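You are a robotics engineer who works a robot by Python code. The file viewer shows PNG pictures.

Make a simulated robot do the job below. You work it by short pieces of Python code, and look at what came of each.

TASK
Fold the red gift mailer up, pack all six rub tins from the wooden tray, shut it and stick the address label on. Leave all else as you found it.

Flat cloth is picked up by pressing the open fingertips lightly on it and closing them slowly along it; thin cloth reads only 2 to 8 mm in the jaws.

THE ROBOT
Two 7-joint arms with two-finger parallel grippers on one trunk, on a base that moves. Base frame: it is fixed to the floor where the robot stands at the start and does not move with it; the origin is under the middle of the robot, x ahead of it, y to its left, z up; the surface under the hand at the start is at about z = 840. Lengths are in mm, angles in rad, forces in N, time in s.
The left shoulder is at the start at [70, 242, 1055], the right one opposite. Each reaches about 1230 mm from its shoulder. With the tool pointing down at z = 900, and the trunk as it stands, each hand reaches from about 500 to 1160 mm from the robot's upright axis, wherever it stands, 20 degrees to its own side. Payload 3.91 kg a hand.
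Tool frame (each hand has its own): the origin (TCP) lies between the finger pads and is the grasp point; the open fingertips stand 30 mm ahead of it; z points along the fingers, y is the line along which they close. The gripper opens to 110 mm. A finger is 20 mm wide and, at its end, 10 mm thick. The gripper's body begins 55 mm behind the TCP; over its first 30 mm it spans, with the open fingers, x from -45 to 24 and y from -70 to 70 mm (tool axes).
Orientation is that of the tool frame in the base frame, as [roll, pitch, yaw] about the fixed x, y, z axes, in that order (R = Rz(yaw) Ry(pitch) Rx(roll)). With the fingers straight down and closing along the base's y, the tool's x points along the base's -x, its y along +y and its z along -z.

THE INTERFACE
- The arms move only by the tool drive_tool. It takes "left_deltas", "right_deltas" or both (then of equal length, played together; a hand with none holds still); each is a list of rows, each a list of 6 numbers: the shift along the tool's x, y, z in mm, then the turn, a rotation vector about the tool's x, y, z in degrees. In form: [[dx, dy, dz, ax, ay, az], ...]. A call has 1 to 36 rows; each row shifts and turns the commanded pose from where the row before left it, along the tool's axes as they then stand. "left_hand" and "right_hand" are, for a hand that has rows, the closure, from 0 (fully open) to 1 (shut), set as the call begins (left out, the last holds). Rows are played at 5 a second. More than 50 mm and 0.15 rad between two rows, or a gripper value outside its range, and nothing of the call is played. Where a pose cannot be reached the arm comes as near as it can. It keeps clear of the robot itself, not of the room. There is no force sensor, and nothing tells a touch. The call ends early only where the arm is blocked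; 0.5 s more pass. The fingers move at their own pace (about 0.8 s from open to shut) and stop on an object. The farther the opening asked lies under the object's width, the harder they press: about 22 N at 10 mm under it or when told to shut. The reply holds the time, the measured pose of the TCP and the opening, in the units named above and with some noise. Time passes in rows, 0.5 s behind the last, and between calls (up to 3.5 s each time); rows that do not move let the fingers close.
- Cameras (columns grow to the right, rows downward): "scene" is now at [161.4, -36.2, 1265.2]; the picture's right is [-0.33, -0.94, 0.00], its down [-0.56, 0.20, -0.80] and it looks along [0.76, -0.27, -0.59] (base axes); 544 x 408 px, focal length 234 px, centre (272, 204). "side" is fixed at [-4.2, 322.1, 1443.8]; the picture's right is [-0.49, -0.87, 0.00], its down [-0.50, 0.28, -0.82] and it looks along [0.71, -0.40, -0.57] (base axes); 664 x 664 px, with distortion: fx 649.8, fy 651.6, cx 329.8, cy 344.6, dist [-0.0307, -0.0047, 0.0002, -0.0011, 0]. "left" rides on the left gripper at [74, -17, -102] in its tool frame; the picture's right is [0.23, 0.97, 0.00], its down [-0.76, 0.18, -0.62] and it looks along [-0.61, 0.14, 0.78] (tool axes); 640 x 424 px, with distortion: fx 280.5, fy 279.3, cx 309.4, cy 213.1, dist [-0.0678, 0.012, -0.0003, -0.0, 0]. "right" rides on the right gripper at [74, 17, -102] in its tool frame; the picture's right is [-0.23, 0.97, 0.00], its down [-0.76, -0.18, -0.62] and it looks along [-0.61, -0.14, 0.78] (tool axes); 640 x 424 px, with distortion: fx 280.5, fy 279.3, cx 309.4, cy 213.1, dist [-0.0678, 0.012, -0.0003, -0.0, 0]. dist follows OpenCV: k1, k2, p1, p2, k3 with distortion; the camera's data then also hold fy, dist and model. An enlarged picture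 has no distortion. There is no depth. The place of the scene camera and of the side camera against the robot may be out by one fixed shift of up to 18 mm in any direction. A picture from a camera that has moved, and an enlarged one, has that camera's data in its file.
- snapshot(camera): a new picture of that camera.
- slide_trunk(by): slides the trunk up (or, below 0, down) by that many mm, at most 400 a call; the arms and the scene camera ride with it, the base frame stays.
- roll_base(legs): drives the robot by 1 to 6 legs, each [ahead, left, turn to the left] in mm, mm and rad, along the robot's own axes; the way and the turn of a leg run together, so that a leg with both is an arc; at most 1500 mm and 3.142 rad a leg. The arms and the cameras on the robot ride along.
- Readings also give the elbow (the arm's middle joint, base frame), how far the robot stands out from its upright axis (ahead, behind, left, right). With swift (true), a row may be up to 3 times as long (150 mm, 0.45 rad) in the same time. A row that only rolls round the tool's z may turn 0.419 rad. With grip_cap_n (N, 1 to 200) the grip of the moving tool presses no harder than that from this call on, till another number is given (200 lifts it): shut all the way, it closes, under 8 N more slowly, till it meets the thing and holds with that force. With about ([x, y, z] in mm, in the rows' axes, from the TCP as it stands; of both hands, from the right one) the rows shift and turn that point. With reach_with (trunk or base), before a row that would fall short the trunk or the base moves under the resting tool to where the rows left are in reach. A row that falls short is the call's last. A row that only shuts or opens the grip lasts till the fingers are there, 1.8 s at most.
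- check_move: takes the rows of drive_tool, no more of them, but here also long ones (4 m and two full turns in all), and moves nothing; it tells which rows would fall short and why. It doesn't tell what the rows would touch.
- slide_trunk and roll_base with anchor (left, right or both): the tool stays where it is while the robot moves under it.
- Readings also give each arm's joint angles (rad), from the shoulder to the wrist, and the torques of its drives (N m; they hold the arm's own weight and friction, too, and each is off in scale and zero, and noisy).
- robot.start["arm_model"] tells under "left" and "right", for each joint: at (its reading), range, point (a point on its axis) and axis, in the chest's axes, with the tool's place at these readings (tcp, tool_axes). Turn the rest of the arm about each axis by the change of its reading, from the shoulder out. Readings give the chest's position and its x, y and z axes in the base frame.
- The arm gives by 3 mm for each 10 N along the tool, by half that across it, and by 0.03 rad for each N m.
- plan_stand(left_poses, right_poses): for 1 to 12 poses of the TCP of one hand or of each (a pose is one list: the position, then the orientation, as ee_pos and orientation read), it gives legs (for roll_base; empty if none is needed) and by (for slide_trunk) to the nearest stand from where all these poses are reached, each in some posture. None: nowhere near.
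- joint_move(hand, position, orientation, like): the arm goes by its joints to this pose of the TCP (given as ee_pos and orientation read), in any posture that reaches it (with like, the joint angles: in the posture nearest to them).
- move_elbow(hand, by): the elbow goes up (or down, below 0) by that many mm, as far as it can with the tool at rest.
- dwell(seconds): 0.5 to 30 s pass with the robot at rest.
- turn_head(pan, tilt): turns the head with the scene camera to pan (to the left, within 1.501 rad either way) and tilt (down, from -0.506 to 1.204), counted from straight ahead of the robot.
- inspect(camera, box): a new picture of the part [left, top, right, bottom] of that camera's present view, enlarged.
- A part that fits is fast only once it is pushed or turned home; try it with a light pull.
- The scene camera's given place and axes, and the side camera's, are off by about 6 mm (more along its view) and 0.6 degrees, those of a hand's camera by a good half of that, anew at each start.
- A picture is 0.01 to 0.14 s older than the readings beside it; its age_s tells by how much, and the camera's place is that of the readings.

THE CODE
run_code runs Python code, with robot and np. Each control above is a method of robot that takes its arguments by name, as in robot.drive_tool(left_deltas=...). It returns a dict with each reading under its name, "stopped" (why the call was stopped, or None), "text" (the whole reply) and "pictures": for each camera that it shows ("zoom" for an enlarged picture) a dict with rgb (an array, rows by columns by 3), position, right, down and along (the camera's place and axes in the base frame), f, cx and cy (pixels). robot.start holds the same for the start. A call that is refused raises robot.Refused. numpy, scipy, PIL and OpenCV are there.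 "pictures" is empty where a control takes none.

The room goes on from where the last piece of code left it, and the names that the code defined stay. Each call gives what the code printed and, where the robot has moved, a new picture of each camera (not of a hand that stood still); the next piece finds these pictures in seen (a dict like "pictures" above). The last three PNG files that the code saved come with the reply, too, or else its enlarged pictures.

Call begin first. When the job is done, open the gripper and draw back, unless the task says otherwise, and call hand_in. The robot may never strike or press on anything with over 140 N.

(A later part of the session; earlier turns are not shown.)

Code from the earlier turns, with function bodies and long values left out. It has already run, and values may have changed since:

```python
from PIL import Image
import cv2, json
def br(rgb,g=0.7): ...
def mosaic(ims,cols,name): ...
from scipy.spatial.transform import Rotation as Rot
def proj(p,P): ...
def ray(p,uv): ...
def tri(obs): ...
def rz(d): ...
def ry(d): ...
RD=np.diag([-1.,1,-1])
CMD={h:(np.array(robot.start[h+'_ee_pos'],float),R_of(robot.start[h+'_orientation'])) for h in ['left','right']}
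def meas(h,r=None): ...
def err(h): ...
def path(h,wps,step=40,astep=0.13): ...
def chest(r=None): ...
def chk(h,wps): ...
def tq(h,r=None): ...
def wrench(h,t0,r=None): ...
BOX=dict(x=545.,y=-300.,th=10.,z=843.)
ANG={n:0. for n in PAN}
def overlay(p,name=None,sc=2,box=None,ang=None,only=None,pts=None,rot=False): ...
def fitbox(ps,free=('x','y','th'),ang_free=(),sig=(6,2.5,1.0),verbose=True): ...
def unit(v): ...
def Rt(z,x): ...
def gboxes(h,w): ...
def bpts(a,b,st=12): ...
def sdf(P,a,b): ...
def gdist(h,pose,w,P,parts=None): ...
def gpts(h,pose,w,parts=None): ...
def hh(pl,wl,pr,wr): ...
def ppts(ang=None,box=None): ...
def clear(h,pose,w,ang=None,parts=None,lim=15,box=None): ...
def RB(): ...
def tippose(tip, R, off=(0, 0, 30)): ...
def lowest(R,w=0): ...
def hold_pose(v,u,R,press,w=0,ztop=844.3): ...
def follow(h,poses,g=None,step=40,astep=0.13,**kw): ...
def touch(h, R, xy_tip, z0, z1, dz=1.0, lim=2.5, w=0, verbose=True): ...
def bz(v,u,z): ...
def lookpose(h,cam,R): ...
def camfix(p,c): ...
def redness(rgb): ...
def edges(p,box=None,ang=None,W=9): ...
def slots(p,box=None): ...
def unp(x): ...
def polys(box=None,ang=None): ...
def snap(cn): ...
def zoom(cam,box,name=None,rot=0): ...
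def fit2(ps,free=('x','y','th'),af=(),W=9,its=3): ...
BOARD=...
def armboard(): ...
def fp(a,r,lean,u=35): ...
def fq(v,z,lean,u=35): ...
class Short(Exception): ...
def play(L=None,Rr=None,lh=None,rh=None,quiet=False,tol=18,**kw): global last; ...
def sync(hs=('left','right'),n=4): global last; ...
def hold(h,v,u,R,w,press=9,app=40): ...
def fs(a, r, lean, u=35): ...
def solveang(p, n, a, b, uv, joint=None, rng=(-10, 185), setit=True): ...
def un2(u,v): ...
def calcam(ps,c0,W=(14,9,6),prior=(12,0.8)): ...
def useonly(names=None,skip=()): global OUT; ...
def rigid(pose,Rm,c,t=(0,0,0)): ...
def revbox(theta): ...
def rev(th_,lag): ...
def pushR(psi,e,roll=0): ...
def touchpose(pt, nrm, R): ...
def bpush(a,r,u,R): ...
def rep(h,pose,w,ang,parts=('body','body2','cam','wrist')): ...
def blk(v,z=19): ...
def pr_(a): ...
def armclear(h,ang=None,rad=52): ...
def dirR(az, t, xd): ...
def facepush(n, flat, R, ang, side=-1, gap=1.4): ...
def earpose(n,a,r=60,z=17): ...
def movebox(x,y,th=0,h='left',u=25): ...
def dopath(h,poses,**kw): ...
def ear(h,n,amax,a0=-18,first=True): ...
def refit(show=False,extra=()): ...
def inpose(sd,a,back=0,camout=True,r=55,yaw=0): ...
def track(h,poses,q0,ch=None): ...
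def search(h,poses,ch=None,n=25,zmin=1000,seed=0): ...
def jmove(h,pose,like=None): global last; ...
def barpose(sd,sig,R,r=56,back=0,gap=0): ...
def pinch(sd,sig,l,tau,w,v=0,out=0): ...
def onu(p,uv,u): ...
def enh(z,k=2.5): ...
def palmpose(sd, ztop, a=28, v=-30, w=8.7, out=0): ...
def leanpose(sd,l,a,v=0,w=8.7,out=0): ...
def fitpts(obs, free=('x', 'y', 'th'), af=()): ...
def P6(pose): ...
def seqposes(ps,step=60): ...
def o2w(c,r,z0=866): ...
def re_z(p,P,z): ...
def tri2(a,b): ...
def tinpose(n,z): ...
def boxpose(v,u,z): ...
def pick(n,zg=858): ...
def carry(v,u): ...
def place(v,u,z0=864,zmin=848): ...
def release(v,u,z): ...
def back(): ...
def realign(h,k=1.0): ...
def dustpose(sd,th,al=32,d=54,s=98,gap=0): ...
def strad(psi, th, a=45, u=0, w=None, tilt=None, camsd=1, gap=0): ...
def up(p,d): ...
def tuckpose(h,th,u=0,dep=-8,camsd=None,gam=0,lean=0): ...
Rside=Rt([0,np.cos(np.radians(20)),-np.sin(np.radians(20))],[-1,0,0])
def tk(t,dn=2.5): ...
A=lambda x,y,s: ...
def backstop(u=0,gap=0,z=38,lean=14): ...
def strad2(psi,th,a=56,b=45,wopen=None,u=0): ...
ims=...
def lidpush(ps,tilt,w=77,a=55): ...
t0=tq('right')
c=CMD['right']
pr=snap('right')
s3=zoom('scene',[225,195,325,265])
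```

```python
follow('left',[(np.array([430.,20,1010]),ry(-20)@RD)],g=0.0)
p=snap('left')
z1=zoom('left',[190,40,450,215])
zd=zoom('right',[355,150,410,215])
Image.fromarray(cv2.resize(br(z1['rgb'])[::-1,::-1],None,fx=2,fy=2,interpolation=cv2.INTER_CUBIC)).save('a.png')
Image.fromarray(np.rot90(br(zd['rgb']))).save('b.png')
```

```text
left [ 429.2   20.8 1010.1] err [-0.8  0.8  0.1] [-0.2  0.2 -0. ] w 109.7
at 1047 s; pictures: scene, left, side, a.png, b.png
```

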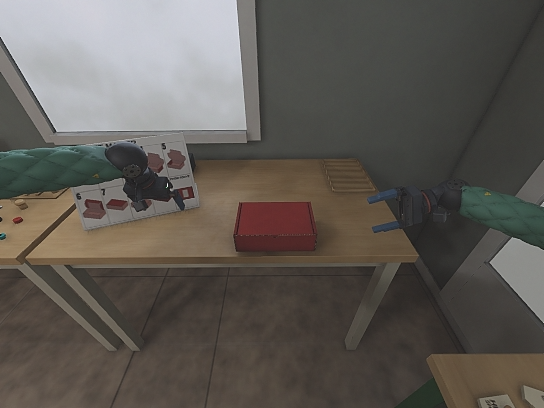

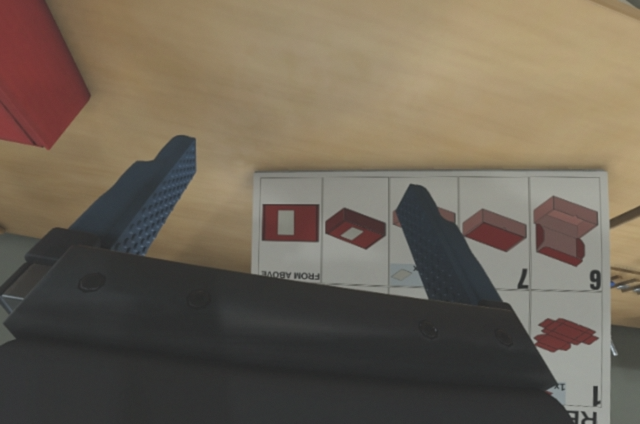

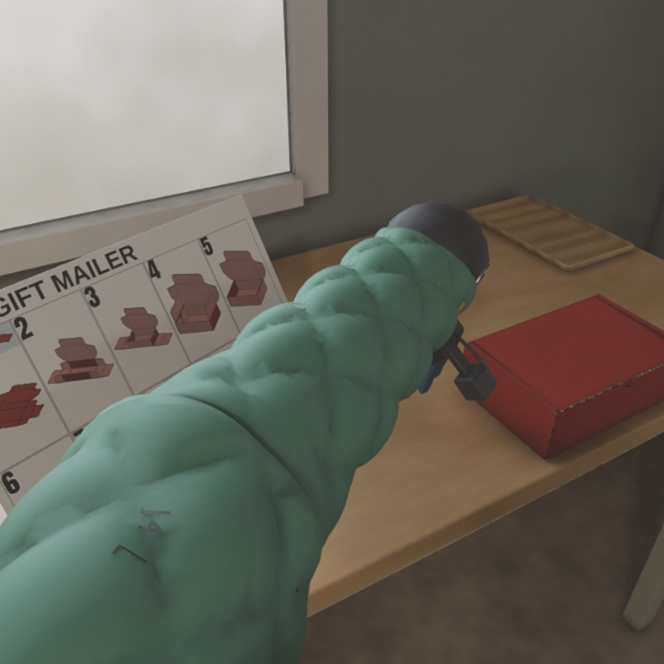

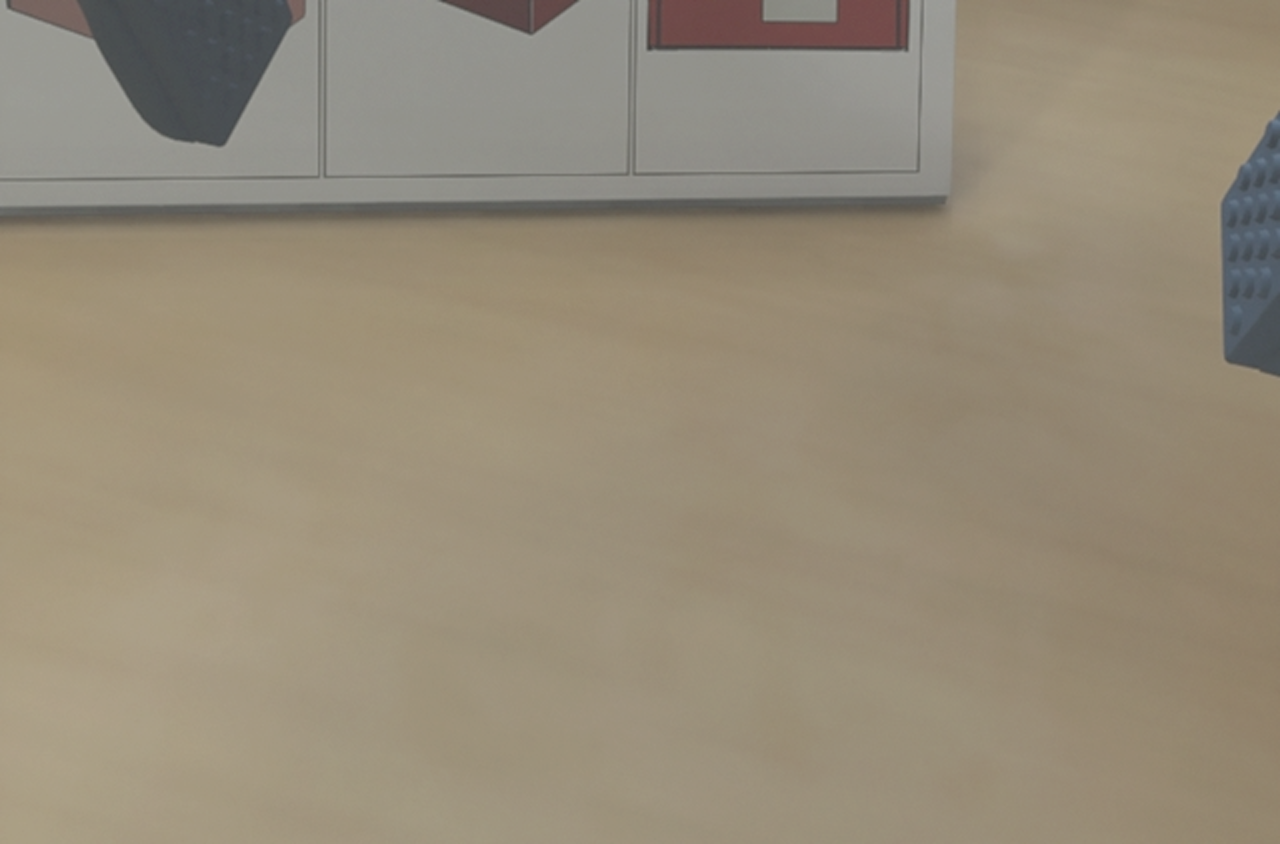

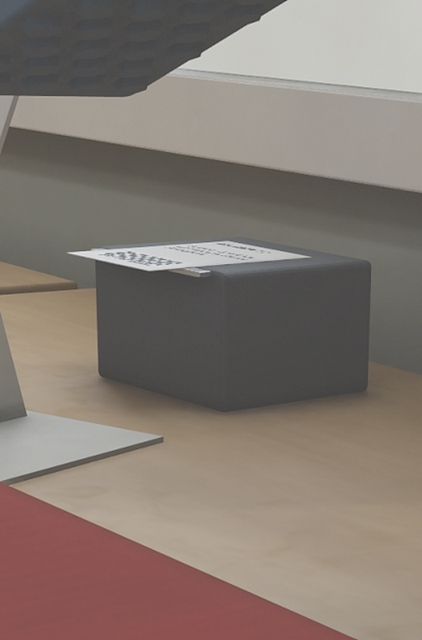

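```python
z1=zoom('left',[255,190,395,262]); z2=zoom('left',[255,198,325,248])
Image.fromarray(cv2.resize(br(z1['rgb'])[::-1,::-1],None,fx=2,fy=2,interpolation=cv2.INTER_CUBIC)).save('a.png')
Image.fromarray(cv2.resize(br(z2['rgb'])[::-1,::-1],None,fx=2,fy=2,interpolation=cv2.INTER_CUBIC)).save('b.png')
follow('left',[(np.array([400.,110,1010]),ry(-20)@RD)])
z3=zoom('left',[280,160,400,280]); Image.fromarray(cv2.resize(br(z3['rgb'])[::-1,::-1],None,fx=2,fy=2,interpolation=cv2.INTER_CUBIC)).save('c.png')
```

```text
left [ 399.7  112.3 1011.4] err [-0.3  2.3  1.4] [-0.2  0.2 -0.1] w 109.7
at 1049 s; pictures: scene, left, side, a.png, b.png, c.png
```

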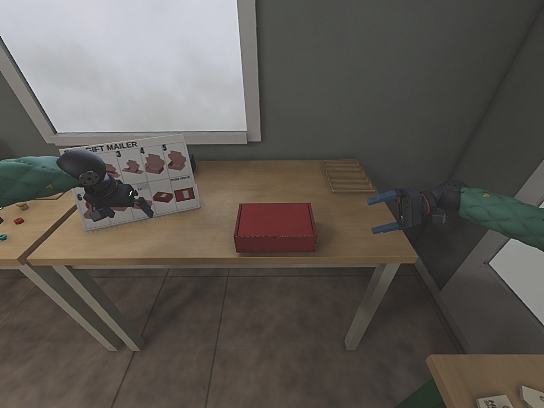

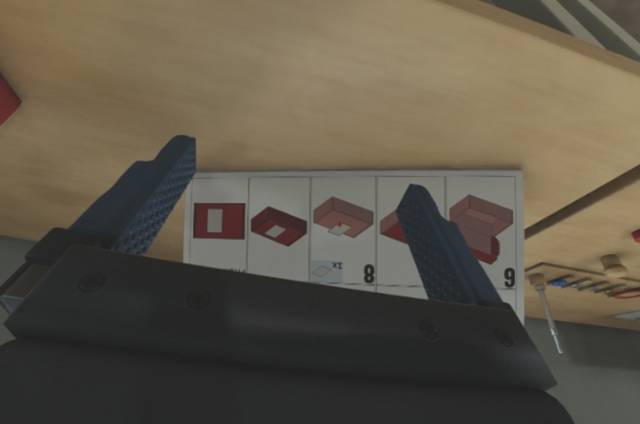

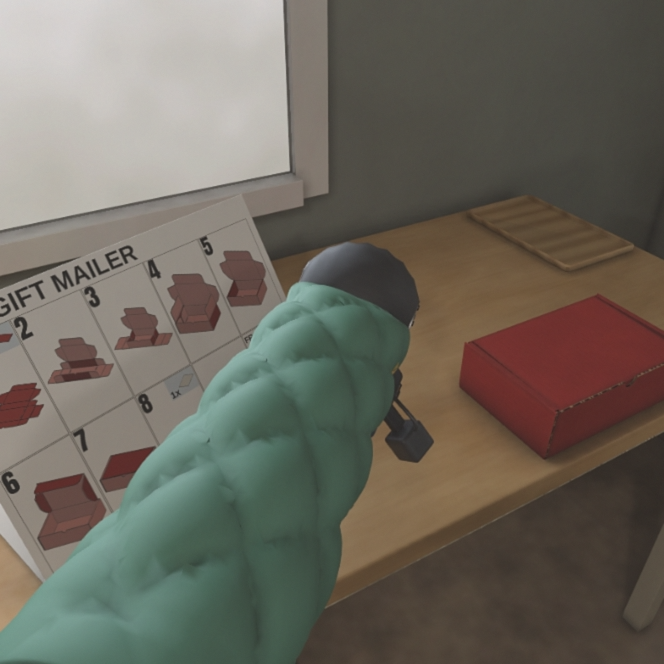

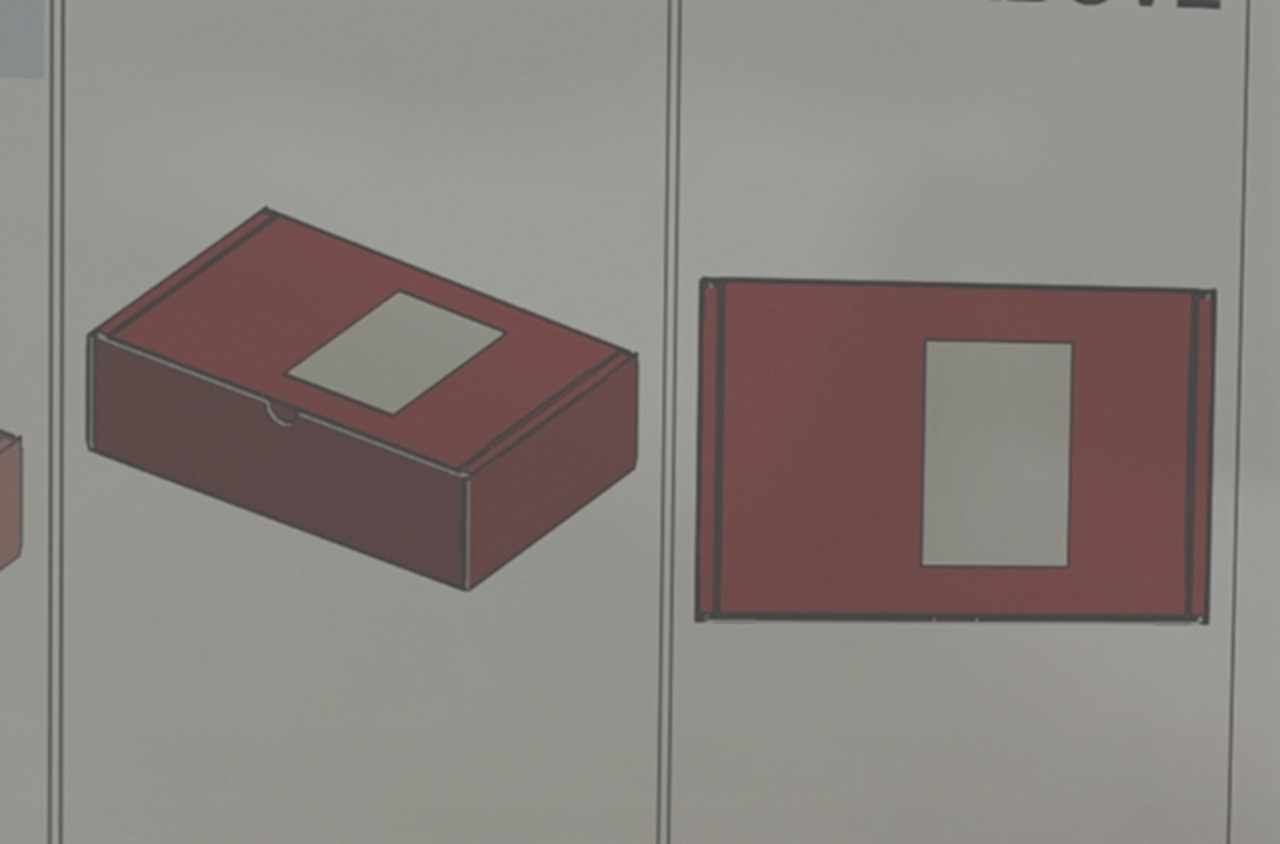

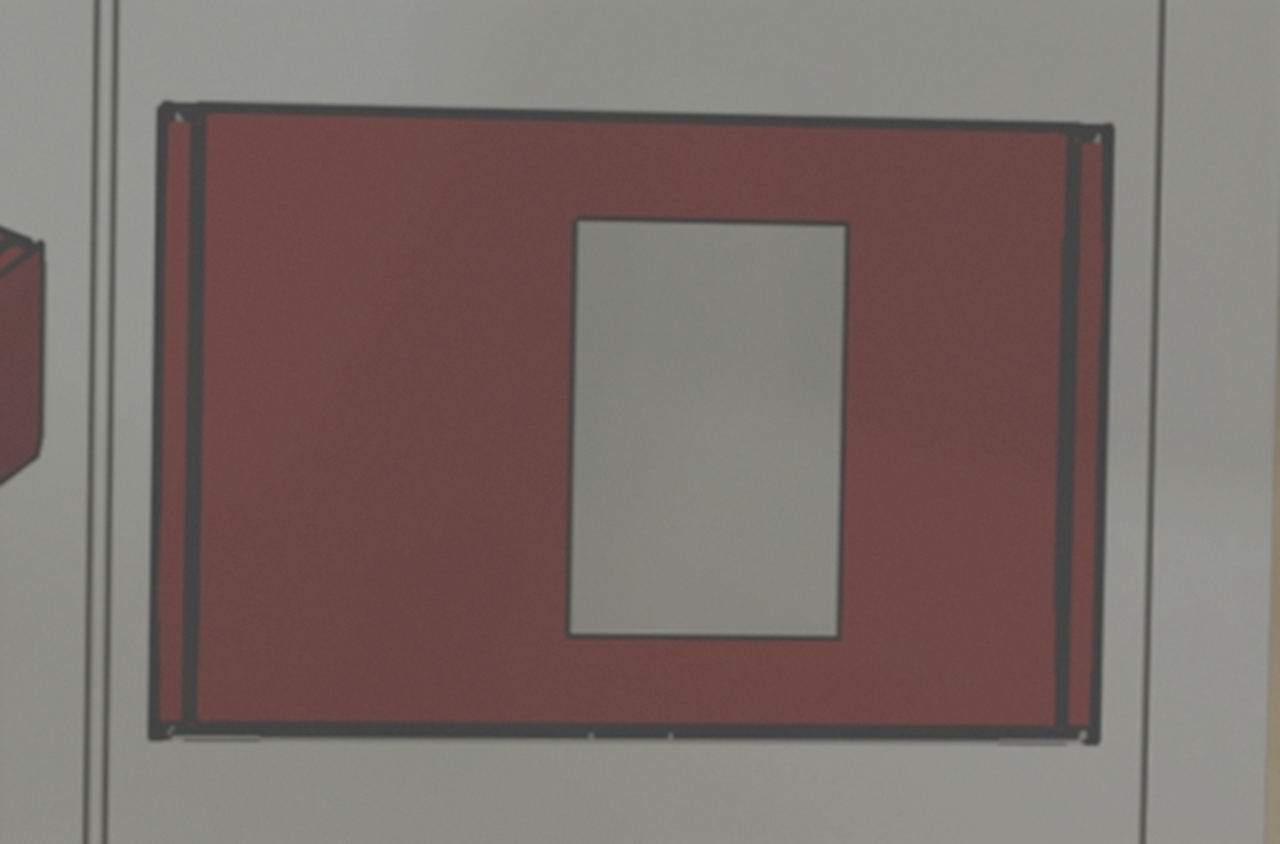

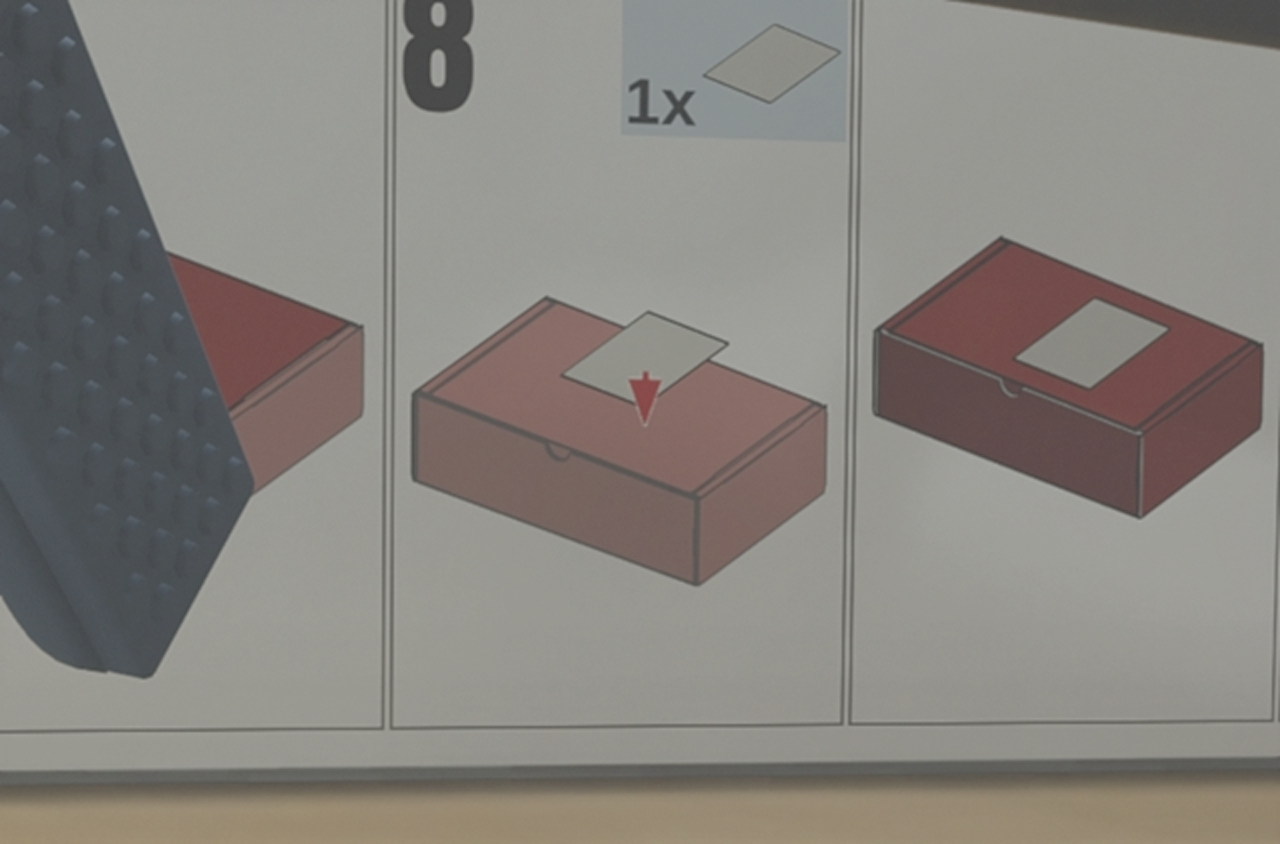

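```python
follow('left',[(np.array([300.,60,1200]),RD),(np.array([150.,60,1260]),RD)],g=0.5)
follow('right',[(np.array([380.,-620,1120]),Rside)],g=0.5)
last=robot.roll_base(legs=[[240,150,0]]); sync(); print(last['stopped'],last['robot x, y, heading'])
last=robot.turn_head(pan=-0.05,tilt=0.65)
print(np.round(CMD['right'][0]),np.round(CMD['left'][0]))
vw=(np.array([800.,-120,1010]),Rside)
print(gdist('right',vw,110,BOARD))
chk('right',[(np.array([760.,-330,1080]),Rside),vw])
```

```text
left [ 148.2   60.4 1261.4] err [-1.8  0.4  1.4] [-0.   0.2  0.1] w 54.6
right [ 379.4 -618.7 1122. ] err [-0.6  1.3  2. ] [-0.2  0.1 -0. ] w 55.1
None [-53.7, -186.3, 0.005]
[ 620. -469. 1122.] [ 388.  212. 1261.]
(98.2, 'f+')
right every row is in reach
at 1059 s; pictures: scene, right, left, side
```

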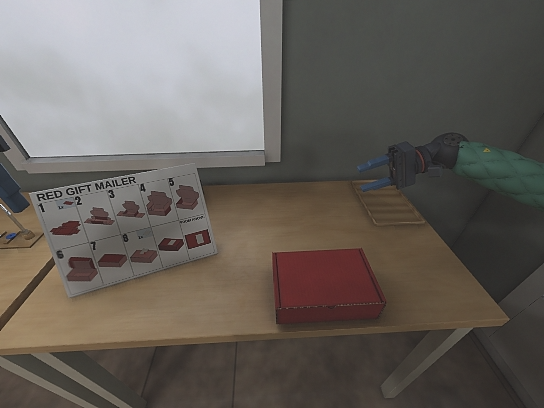

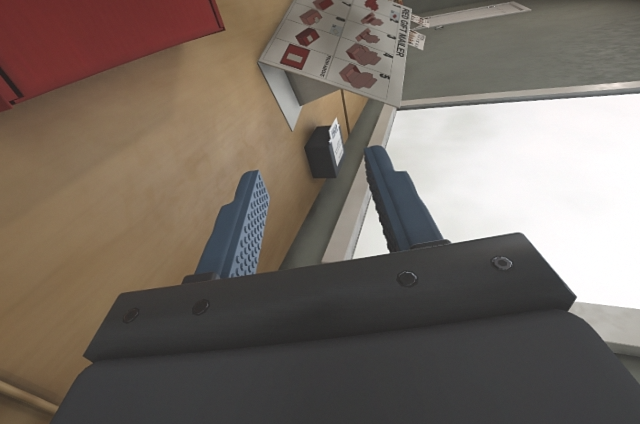

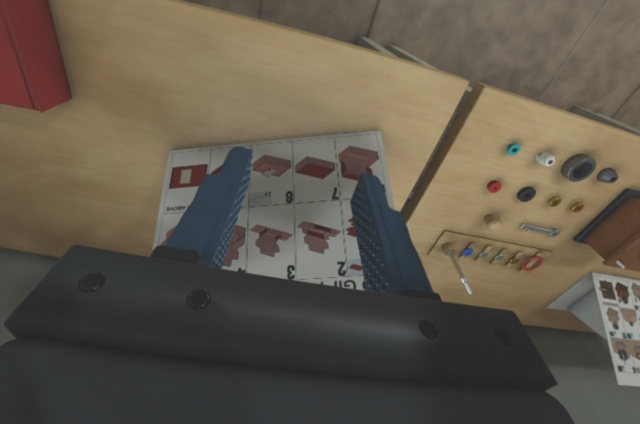

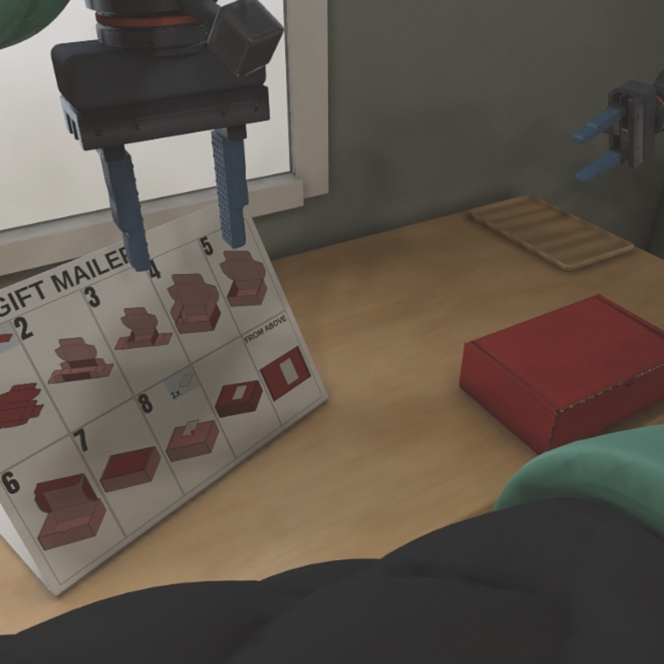

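```python
def zoomat(cam,P,hw,hh_=None):
    p=snap(cam); uv=proj(p,np.array(P,float)); hh_=hh_ or hw*0.66
    return zoom(cam,[max(0,uv[0]-hw),max(0,uv[1]-hh_),min(640,uv[0]+hw),min(424,uv[1]+hh_)])
follow('right',[(np.array([760.,-330,1080]),Rside),vw],g=0.0)
zA=zoomat('right',[900,150,905],100); print(last['right_elbow'])
R45=Rt([0,np.cos(np.radians(50)),-np.sin(np.radians(50))],[-1,0,0])
vw2=(np.array([880.,10,1050]),R45); print(gdist('right',vw2,110,BOARD))
follow('right',[(np.array([860.,-80,1050]),R45),vw2],step=30)
zB=zoomat('right',[900,150,905],130); print(last['right_elbow'])
for z,n in((zA,'a.png'),(zB,'b.png')): Image.fromarray(cv2.resize(br(z['rgb']),None,fx=2,fy=2,interpolation=cv2.INTER_CUBIC)).save(n)
```

```text
right [ 801. -118. 1010.] err [1. 2. 0.] [-0.2  0.4 -0. ] w 109.9
[456.4, -667.1, 1048.8]
(41.8, 'cam')
right [ 880.9   10.  1048.9] err [ 0.9  0.  -1.1] [-0.1  0.4 -0.1] w 109.9
[547.7, -496.2, 1196.9]
at 1065 s; pictures: scene, right, side, a.png, b.png
```

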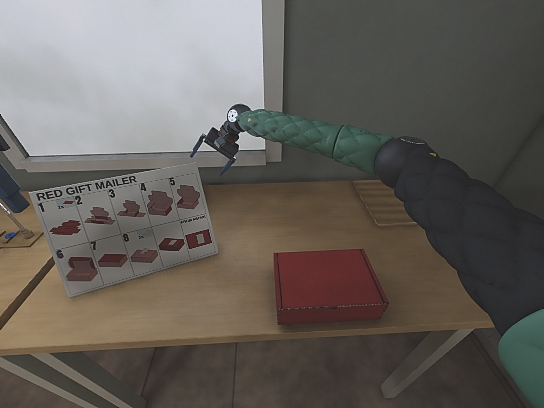

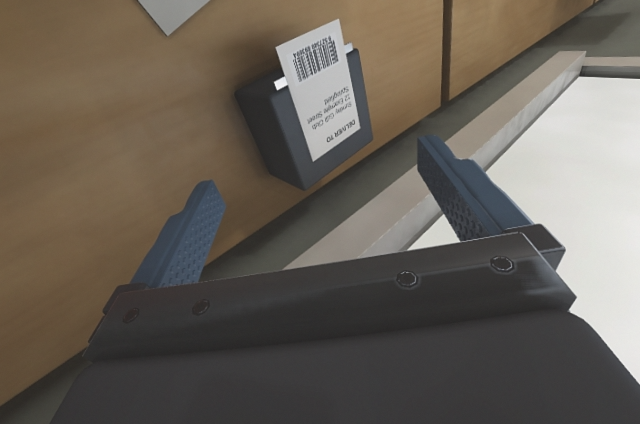

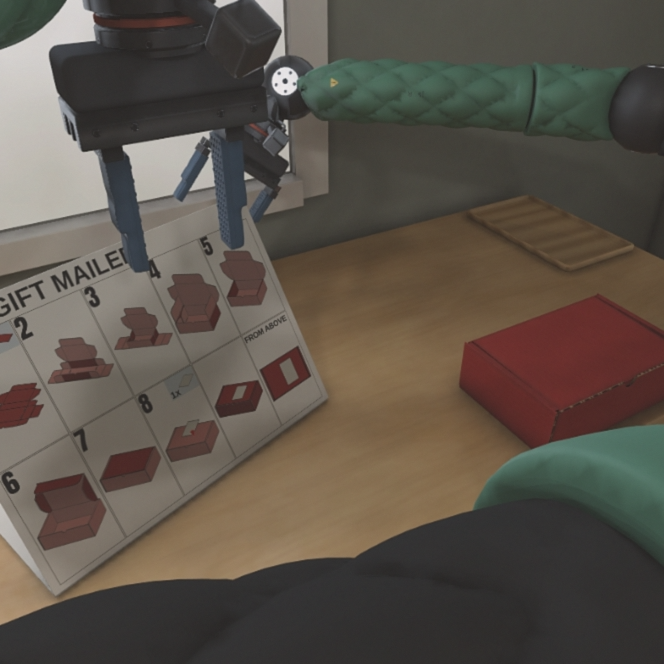

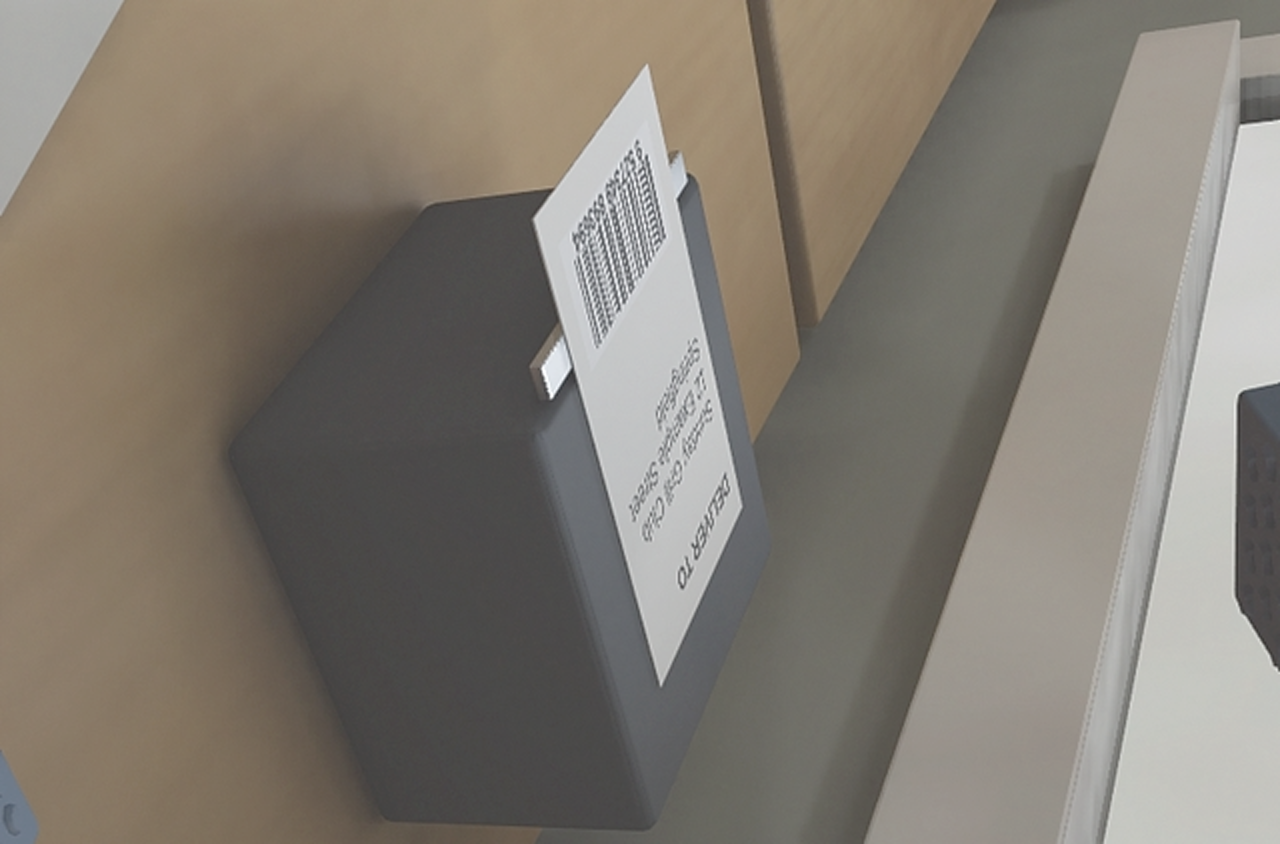

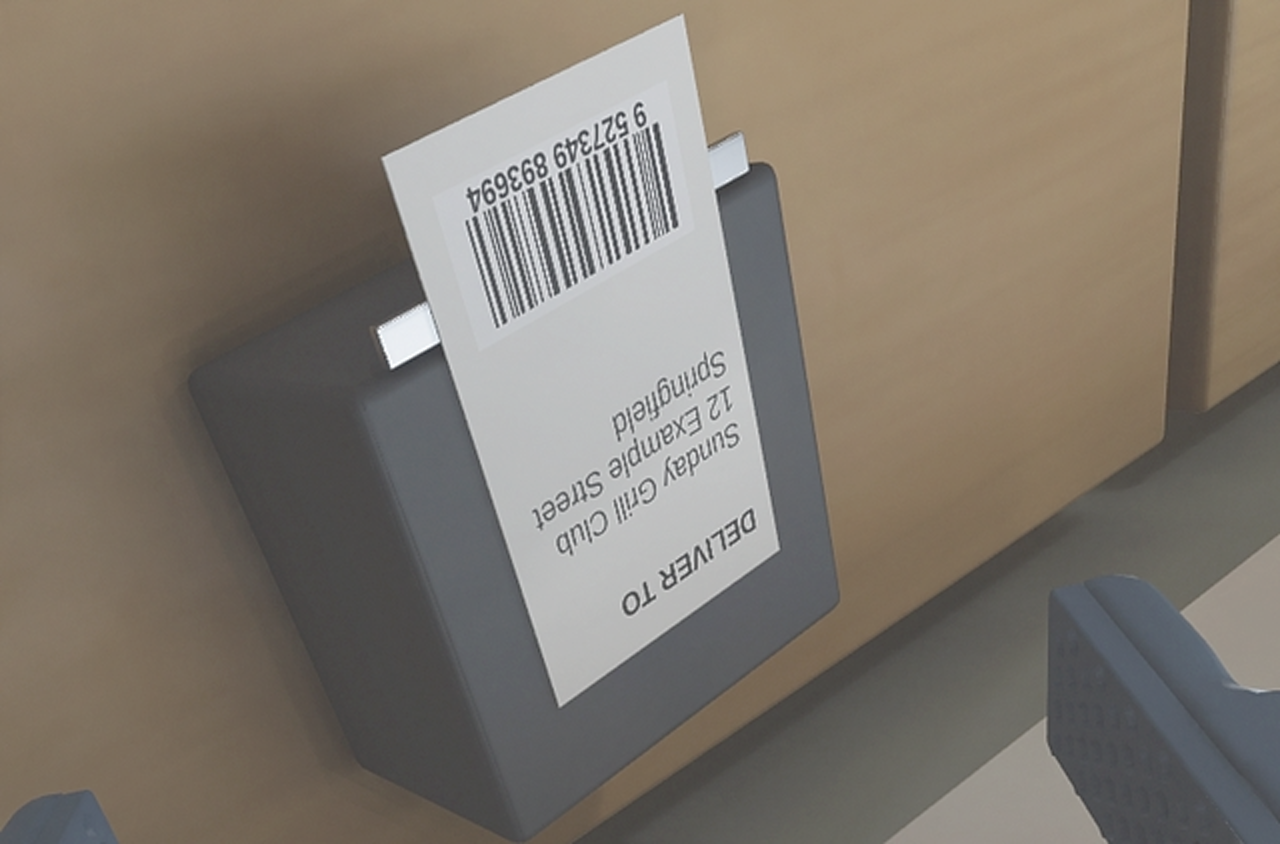

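```python
pts={'lab_fr':((533,217),(383,158)),'lab_fl':((647,64),(683,14)),'lab_bl':((743,508),(779,549)),'lab_br':((661,686),(560,707)),
 'bar_r_front':((541,366),(378,328)),'bar_r_back':((553,399),(392,369)),'bar_l_front':((681,152),(739,131)),
 'disp_fr_top':((538,435),(364,405)),'disp_fr_bot':((230,455),(190,380)),'disp_br_top':((653,826),(522,842)),'disp_br_bot':((385,820),(360,762)),'disp_bl_top':((771,545),(840,603)),
 'table_corner':((799,358),(1163,440)),'sill_corner':((1140,35),None)}
LP={}
for k,(a,b) in pts.items():
    if b is None: continue
    X,e=tri([(zA,np.array(a)/2),(zB,np.array(b)/2)]); LP[k]=X; print(k,np.round(X,1),np.round(e[0],1))
print(np.linalg.norm(LP['lab_fr']-LP['lab_fl']),np.linalg.norm(LP['lab_fr']-LP['lab_br']),np.degrees(np.arctan2(*(LP['lab_br']+LP['lab_bl']-LP['lab_fr']-LP['lab_fl'])[[1,0]])))
print(BOARD.shape,BOARD.min(0),BOARD.max(0))
```

```text
lab_fr [828.5  97.  915.6] 0.6
lab_fl [823.4 172.6 915.6] 0.3
lab_bl [936.6 179.6 916.4] 0.1
lab_br [941.9 104.6 916.3] 0.5
bar_r_front [853.8  86.9 914.6] 0.3
bar_r_back [860.9  86.9 915.4] 0.4
bar_l_front [846.3 183.9 915.6] 0.2
disp_fr_top [865.1  79.9 913.7] 0.5
disp_fr_bot [864.3  78.5 842. ] 0.1
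disp_br_top [968.8  85.8 914.7] 0.6
disp_br_bot [969.   85.2 842.4] 0.0
disp_bl_top [961.3 202.1 914.3] 0.7
table_corner [1035.4  495.4  838.2] 0.2
75.73583164375925 113.5933888854805 3.675959321846576
(280, 3) [488. -21. 841.] [ 761.  419. 1117.]
at 1065 s; pictures: none, as the robot has not moved
```

```python
yawL=3.7; e1=np.array([np.cos(np.radians(yawL)),np.sin(np.radians(yawL)),0]); e2=np.array([-e1[1],e1[0],0])
L0=np.array([828.4,97.0,916.0])
Rg=Rt(e2,-e1)
def labgrip(ins,s1=10.0,dz=0): return tippose(L0+e1*s1+e2*ins+[0,0,dz],Rg)
way=[(np.array([860.,-80,1050]),R45),up(labgrip(-150),[0,0,60]),labgrip(-110,dz=15),labgrip(-35)]
for w_ in way+[labgrip(19)]: print(gdist('right',w_,24,BOARD),round(gpts('right',w_,24)[:,2].min()))
chk('right',way+[labgrip(19),up(labgrip(19),[-30,0,30]),up(labgrip(-100),[-30,0,60])])
follow('right',way[:3],g=1-26/110,step=30); print(last['right_elbow'],armclear('right'))
follow('right',way[3:],step=15); print(last['right_elbow'],armclear('right'))
zC=zoomat('right',L0+e1*40+e2*30,130); p=snap('right')
LC=[L0,L0+e2*76,L0+e2*76+e1*114,L0+e1*114]
overlay(zC,'a.png',only=(),pts=LC+[LP['bar_r_front']])
```

```text
(111.9, 'body') 1013
(137.6, 'f+') 904
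(141.1, 'f+') 859
(78.4, 'cam') 844
(48.0, 'cam') 844
right every row is in reach
STOPPED stopped in row 13 (right hand): the arm was blocked; the commanded pose is now the measured one [('right', (array([  6.9, -40.1,  57.9]), array([-1.3, -0.3, -0. ])))]
t: 1069.0
left_ee_pos: [388.7, 213.3, 1260.4]
left_orientation: [-3.14, -0.003, -3.139]
left_width: 54.6
left_joint angles: [2.173, 1.452, -1.667, 2.409, -1.145, 1.845, -2.131]
left_joint torques: [19.04, -16.68, 15.11, -8.96, 0.14, 0.29, -0.05]
left_elbow: [95.6, 591.4, 1302.8]
right_ee_pos: [854.3, -82.2, 988.9]
right_orientation: [1.593, 0.003, -3.077]
right_width: 26.4
right_joint angles: [0.939, 0.314, -0.925, 1.23, -0.819, 0.976, -2.979]
right_joint torques: [53.6, 2.87, 14.24, 13.06, 0.62, -0.39, 0.01]
right_elbow: [448.8, -561.7, 956.8]
right joints allow a turn about the tool's z of: [6.283, 0.0]
stopped in row 13 (right hand): the arm was blocked; the commanded pose is now the measured one
Traceback (most recent call last):
  File "code164", line 9, in <module>
    follow('right',way[:3],g=1-26/110,step=30); print(last['right_elbow'],armclear('right'))
    ~~~~~~^^^^^^^^^^^^^^^^^^^^^^^^^^^^^^^^^^^^
  File "code16", line 26, in follow
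    return play(L=ps,lh=g,**kw) if h=='left' else play(Rr=ps,rh=g,**kw)
                                                  ~~~~^^^^^^^^^^^^^^^^^
  File "code30", line 23, in play
    raise Short()
Short
at 1069 s; pictures: scene, right, side
```

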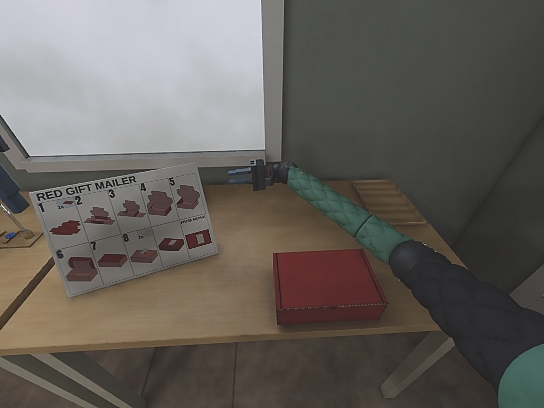

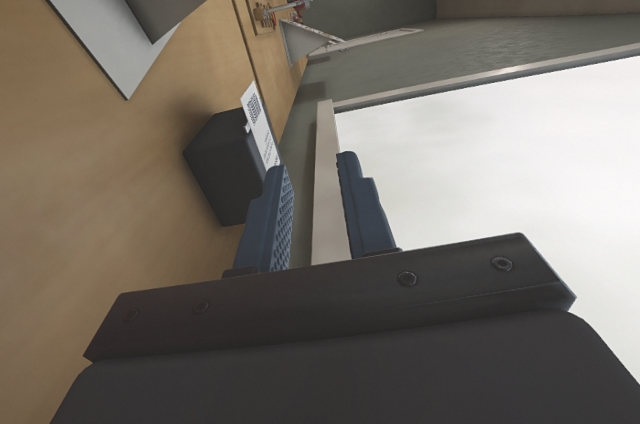

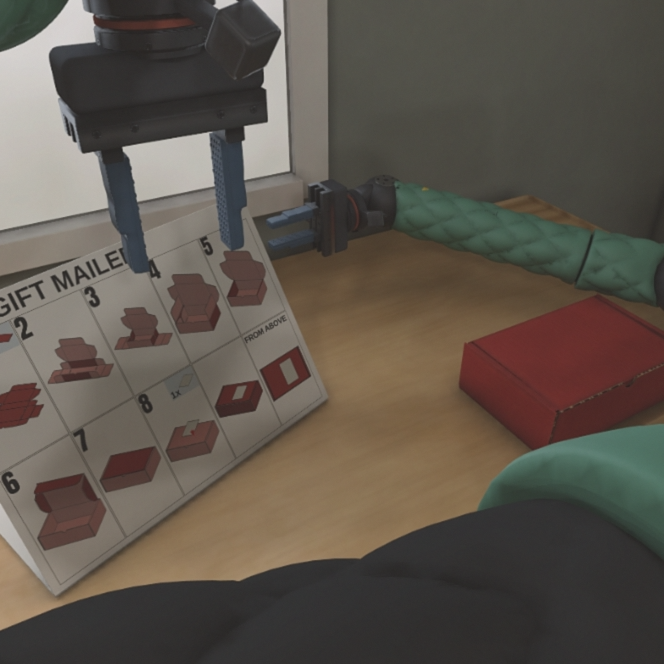

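```python
sync()
c=CMD['right']
chk('right',[(c[0]+[-10,-40,70],c[1]@rz(20))])
follow('right',[(c[0]+[-10,-40,70],c[1]@rz(25))],step=20,astep=0.12); print(last['right_elbow'],last['right_joint angles'])
ps=zoom('scene',[250,165,440,335]); 
overlay(ps,'a.png',only=('lid','F','SL','SR'),pts=[[1003.9,-596.5,857],[1007,-779,855]])
Rg2=Rt(e2,e1)
def labgrip(ins,s1=10.0,dz=0): return tippose(L0+e1*s1+e2*ins+[0,0,dz],Rg2)
o=search('right',seqposes([up(labgrip(-170),[0,0,140]),labgrip(-110,dz=15),labgrip(19),up(labgrip(19),[-30,0,30])]),chest(last),n=20,zmin=1050)
for m,E,qs in o[:6]: print('   ',round(m,2),np.round(qs[0],2),np.round(qs[-2],2),np.round(E[0]),np.round(E[-2]))
```

```text
right every row is in reach
right [ 842.6 -122.6 1059.9] err [-0.9 -1.1  0.6] [ 0.2  0.3 -0.1] w 26.4
[452.6, -616.6, 1000.6] [1.012, 0.426, -0.977, 1.351, -0.733, 0.93, -2.471]
    0.52 [ 1.43  0.46 -1.72  1.27  0.17  0.83 -0.33] [ 1.25  0.12 -1.71  0.96  0.17  0.8  -0.46] [ 511. -625. 1178.] [ 527. -448. 1079.]
    0.51 [ 1.5   0.44 -1.84  1.27  0.31  0.85 -0.42] [ 1.31  0.11 -1.82  0.96  0.32  0.81 -0.53] [ 516. -619. 1207.] [ 534. -443. 1102.]
    0.39 [ 1.68  0.37 -2.18  1.27  0.71  0.94 -0.64] [ 1.44  0.05 -2.13  0.96  0.74  0.89 -0.72] [ 530. -584. 1287.] [ 549. -416. 1164.]
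    0.27 [ 1.73  0.33 -2.29  1.27  0.84  0.99 -0.7 ] [ 1.49  0.02 -2.25  0.96  0.88  0.94 -0.77] [ 533. -565. 1314.] [ 552. -400. 1185.]
    0.24 [ 1.75  0.31 -2.33  1.27  0.87  1.01 -0.72] [ 1.5   0.01 -2.28  0.96  0.92  0.95 -0.79] [ 534. -559. 1321.] [ 552. -395. 1191.]
    0.03 [ 1.84  0.21 -2.54  1.27 -2.05 -1.13  2.33] [ 1.58 -0.08 -2.52  0.96 -1.94 -1.06  2.28] [ 536. -513. 1364.] [ 552. -354. 1229.]
at 1072 s; pictures: scene, right, side, a.png
```

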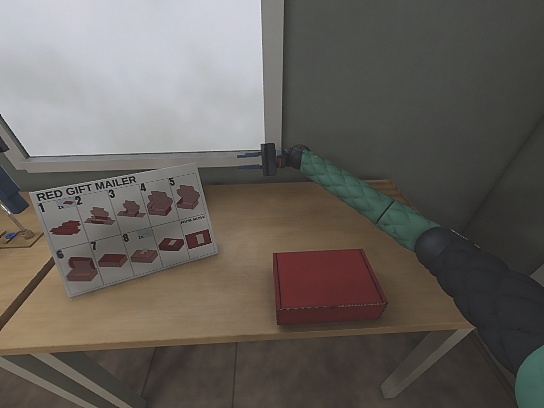

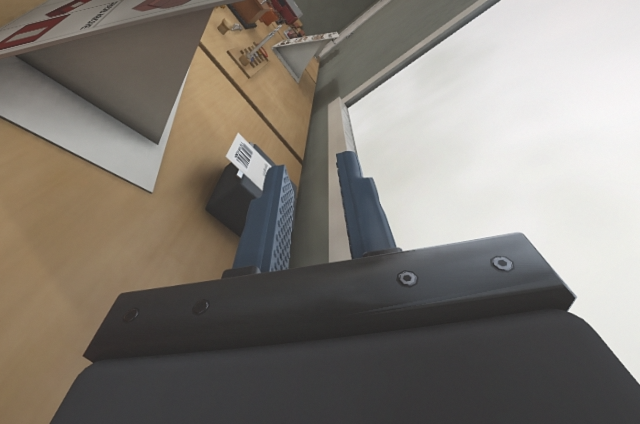

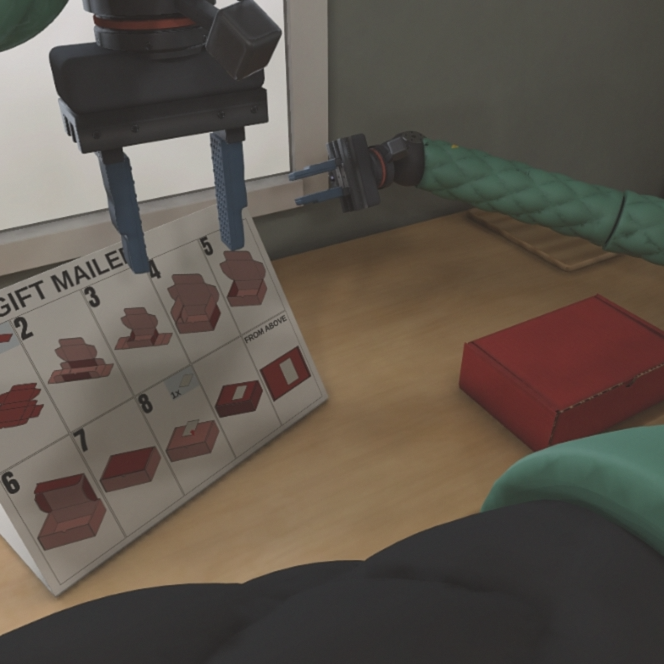

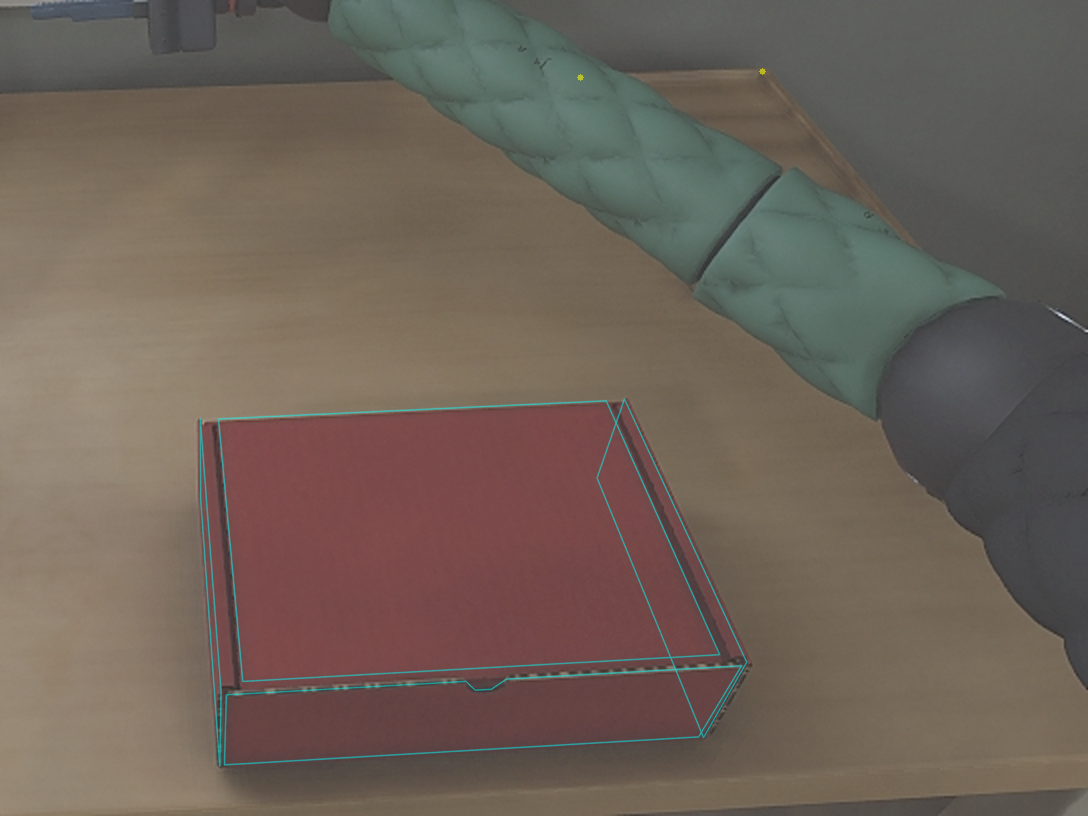

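```python
c=CMD['right']; R0=c[1]
ang=np.degrees(Rot.from_matrix(R0.T@Rg2).as_rotvec()); print(ang)
play(Rr=[(c[0],R0@rz(a)) for a in np.linspace(15,150,10)]+[(c[0],Rg2)]*2)
print(last['right_elbow'],last['right_joint angles'])
e0=last['right_elbow'][2]
last=robot.move_elbow(hand='right',by=float(1260-e0)); print(last['right_elbow'],last['right_joint angles'],err('right'))
def safe(h,poses,zmin=1070,step=25,chunk=2,g=None,astep=0.1):
    ps=path(h,poses,step,astep)
    for k in range(0,len(ps),chunk):
        play(**{('L' if h=='left' else 'Rr'):ps[k:k+chunk],('lh' if h=='left' else 'rh'):g},quiet=True)
        if last[h+'_elbow'][2]<zmin: print('ELBOW LOW',last[h+'_elbow']); raise Short()
    print(h,np.round(meas(h)[0],1),'err',*err(h),'w',last[h+'_width'],'elbow',last[h+'_elbow'])
```

```text
[  0.40047288   1.79931969 155.16264602]
right [ 842.  -121.9 1059.6] err [-1.5 -0.4  0.2] [0.3 0.1 0. ] w 26.4
[487.5, -658.7, 1138.9] [1.335, 0.52, -1.541, 1.349, -0.045, 0.806, -0.195]
[514.0, -634.2, 1262.7] [1.623, 0.466, -2.025, 1.349, 0.531, 0.874, -0.56] (array([-1.2, -0.6,  0.8]), array([0.3, 0.1, 0. ]))
at 1077 s; pictures: scene, right, side
```

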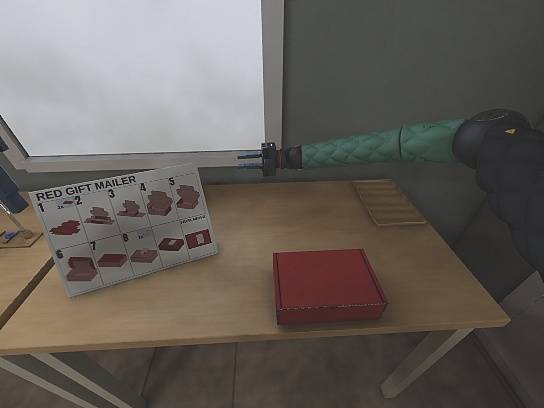

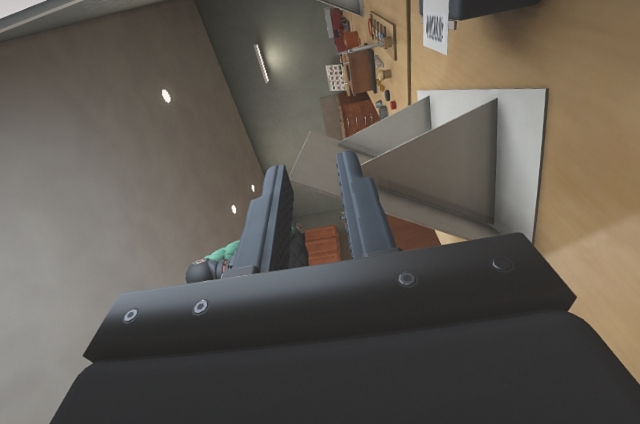

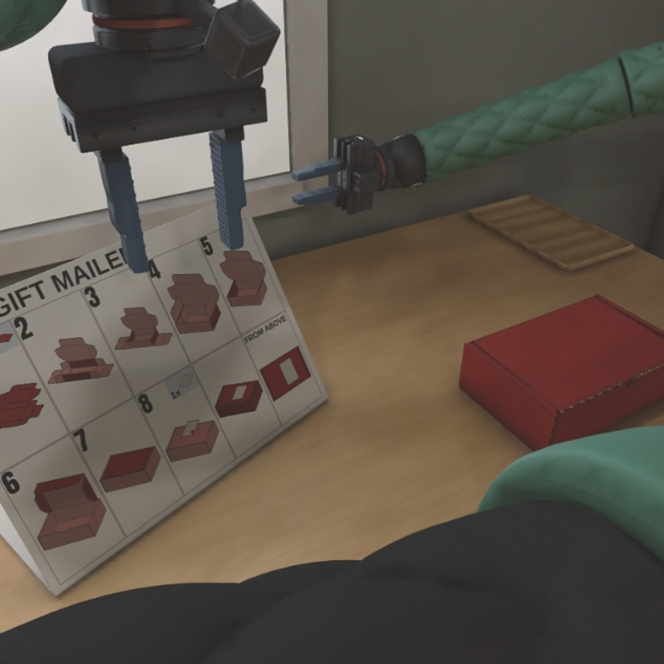

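```python
p=snap('right'); c=meas('right')
for uv,zz in [((120,293),-55),((524,234),-55),((84,356),-72),((576,297),-72)]:
    o,d=ray(p,uv); o=c[1].T@(o-c[0]); d=c[1].T@d; print(np.round(o+d*(zz-o[2])/d[2],1))
realign('right',0.6)
safe('right',[labgrip(-130,dz=60),labgrip(-100,dz=20)])
safe('right',[labgrip(-60,dz=4),labgrip(-30,dz=0.5)],step=12)
LC=[L0,L0+e2*76,L0+e2*76+e1*114,L0+e1*114]
zC=zoomat('right',L0+e1*15,110)
overlay(zC,'a.png',only=(),pts=LC+[LP['bar_r_front']])
```

```text
[ 19.6 -60.4 -55. ]
[ 18.6  58.  -55. ]
[ 13.7 -67.5 -72. ]
[ 14.1  61.1 -72. ]
right realign [-1.2 -0.6  0.8] [0.3 0.1 0. ]
right [845.2 -32.  936.7] err [-1.6  0.1  0.7] [0.4 0.1 0.1] w 26.4 elbow [534.3, -543.0, 1169.5]
right [840.6  37.6 916.5] err [-1.7 -0.2  0. ] [0.2 0.  0. ] w 26.4 elbow [541.7, -486.8, 1149.5]
at 1084 s; pictures: scene, right, side, a.png
```

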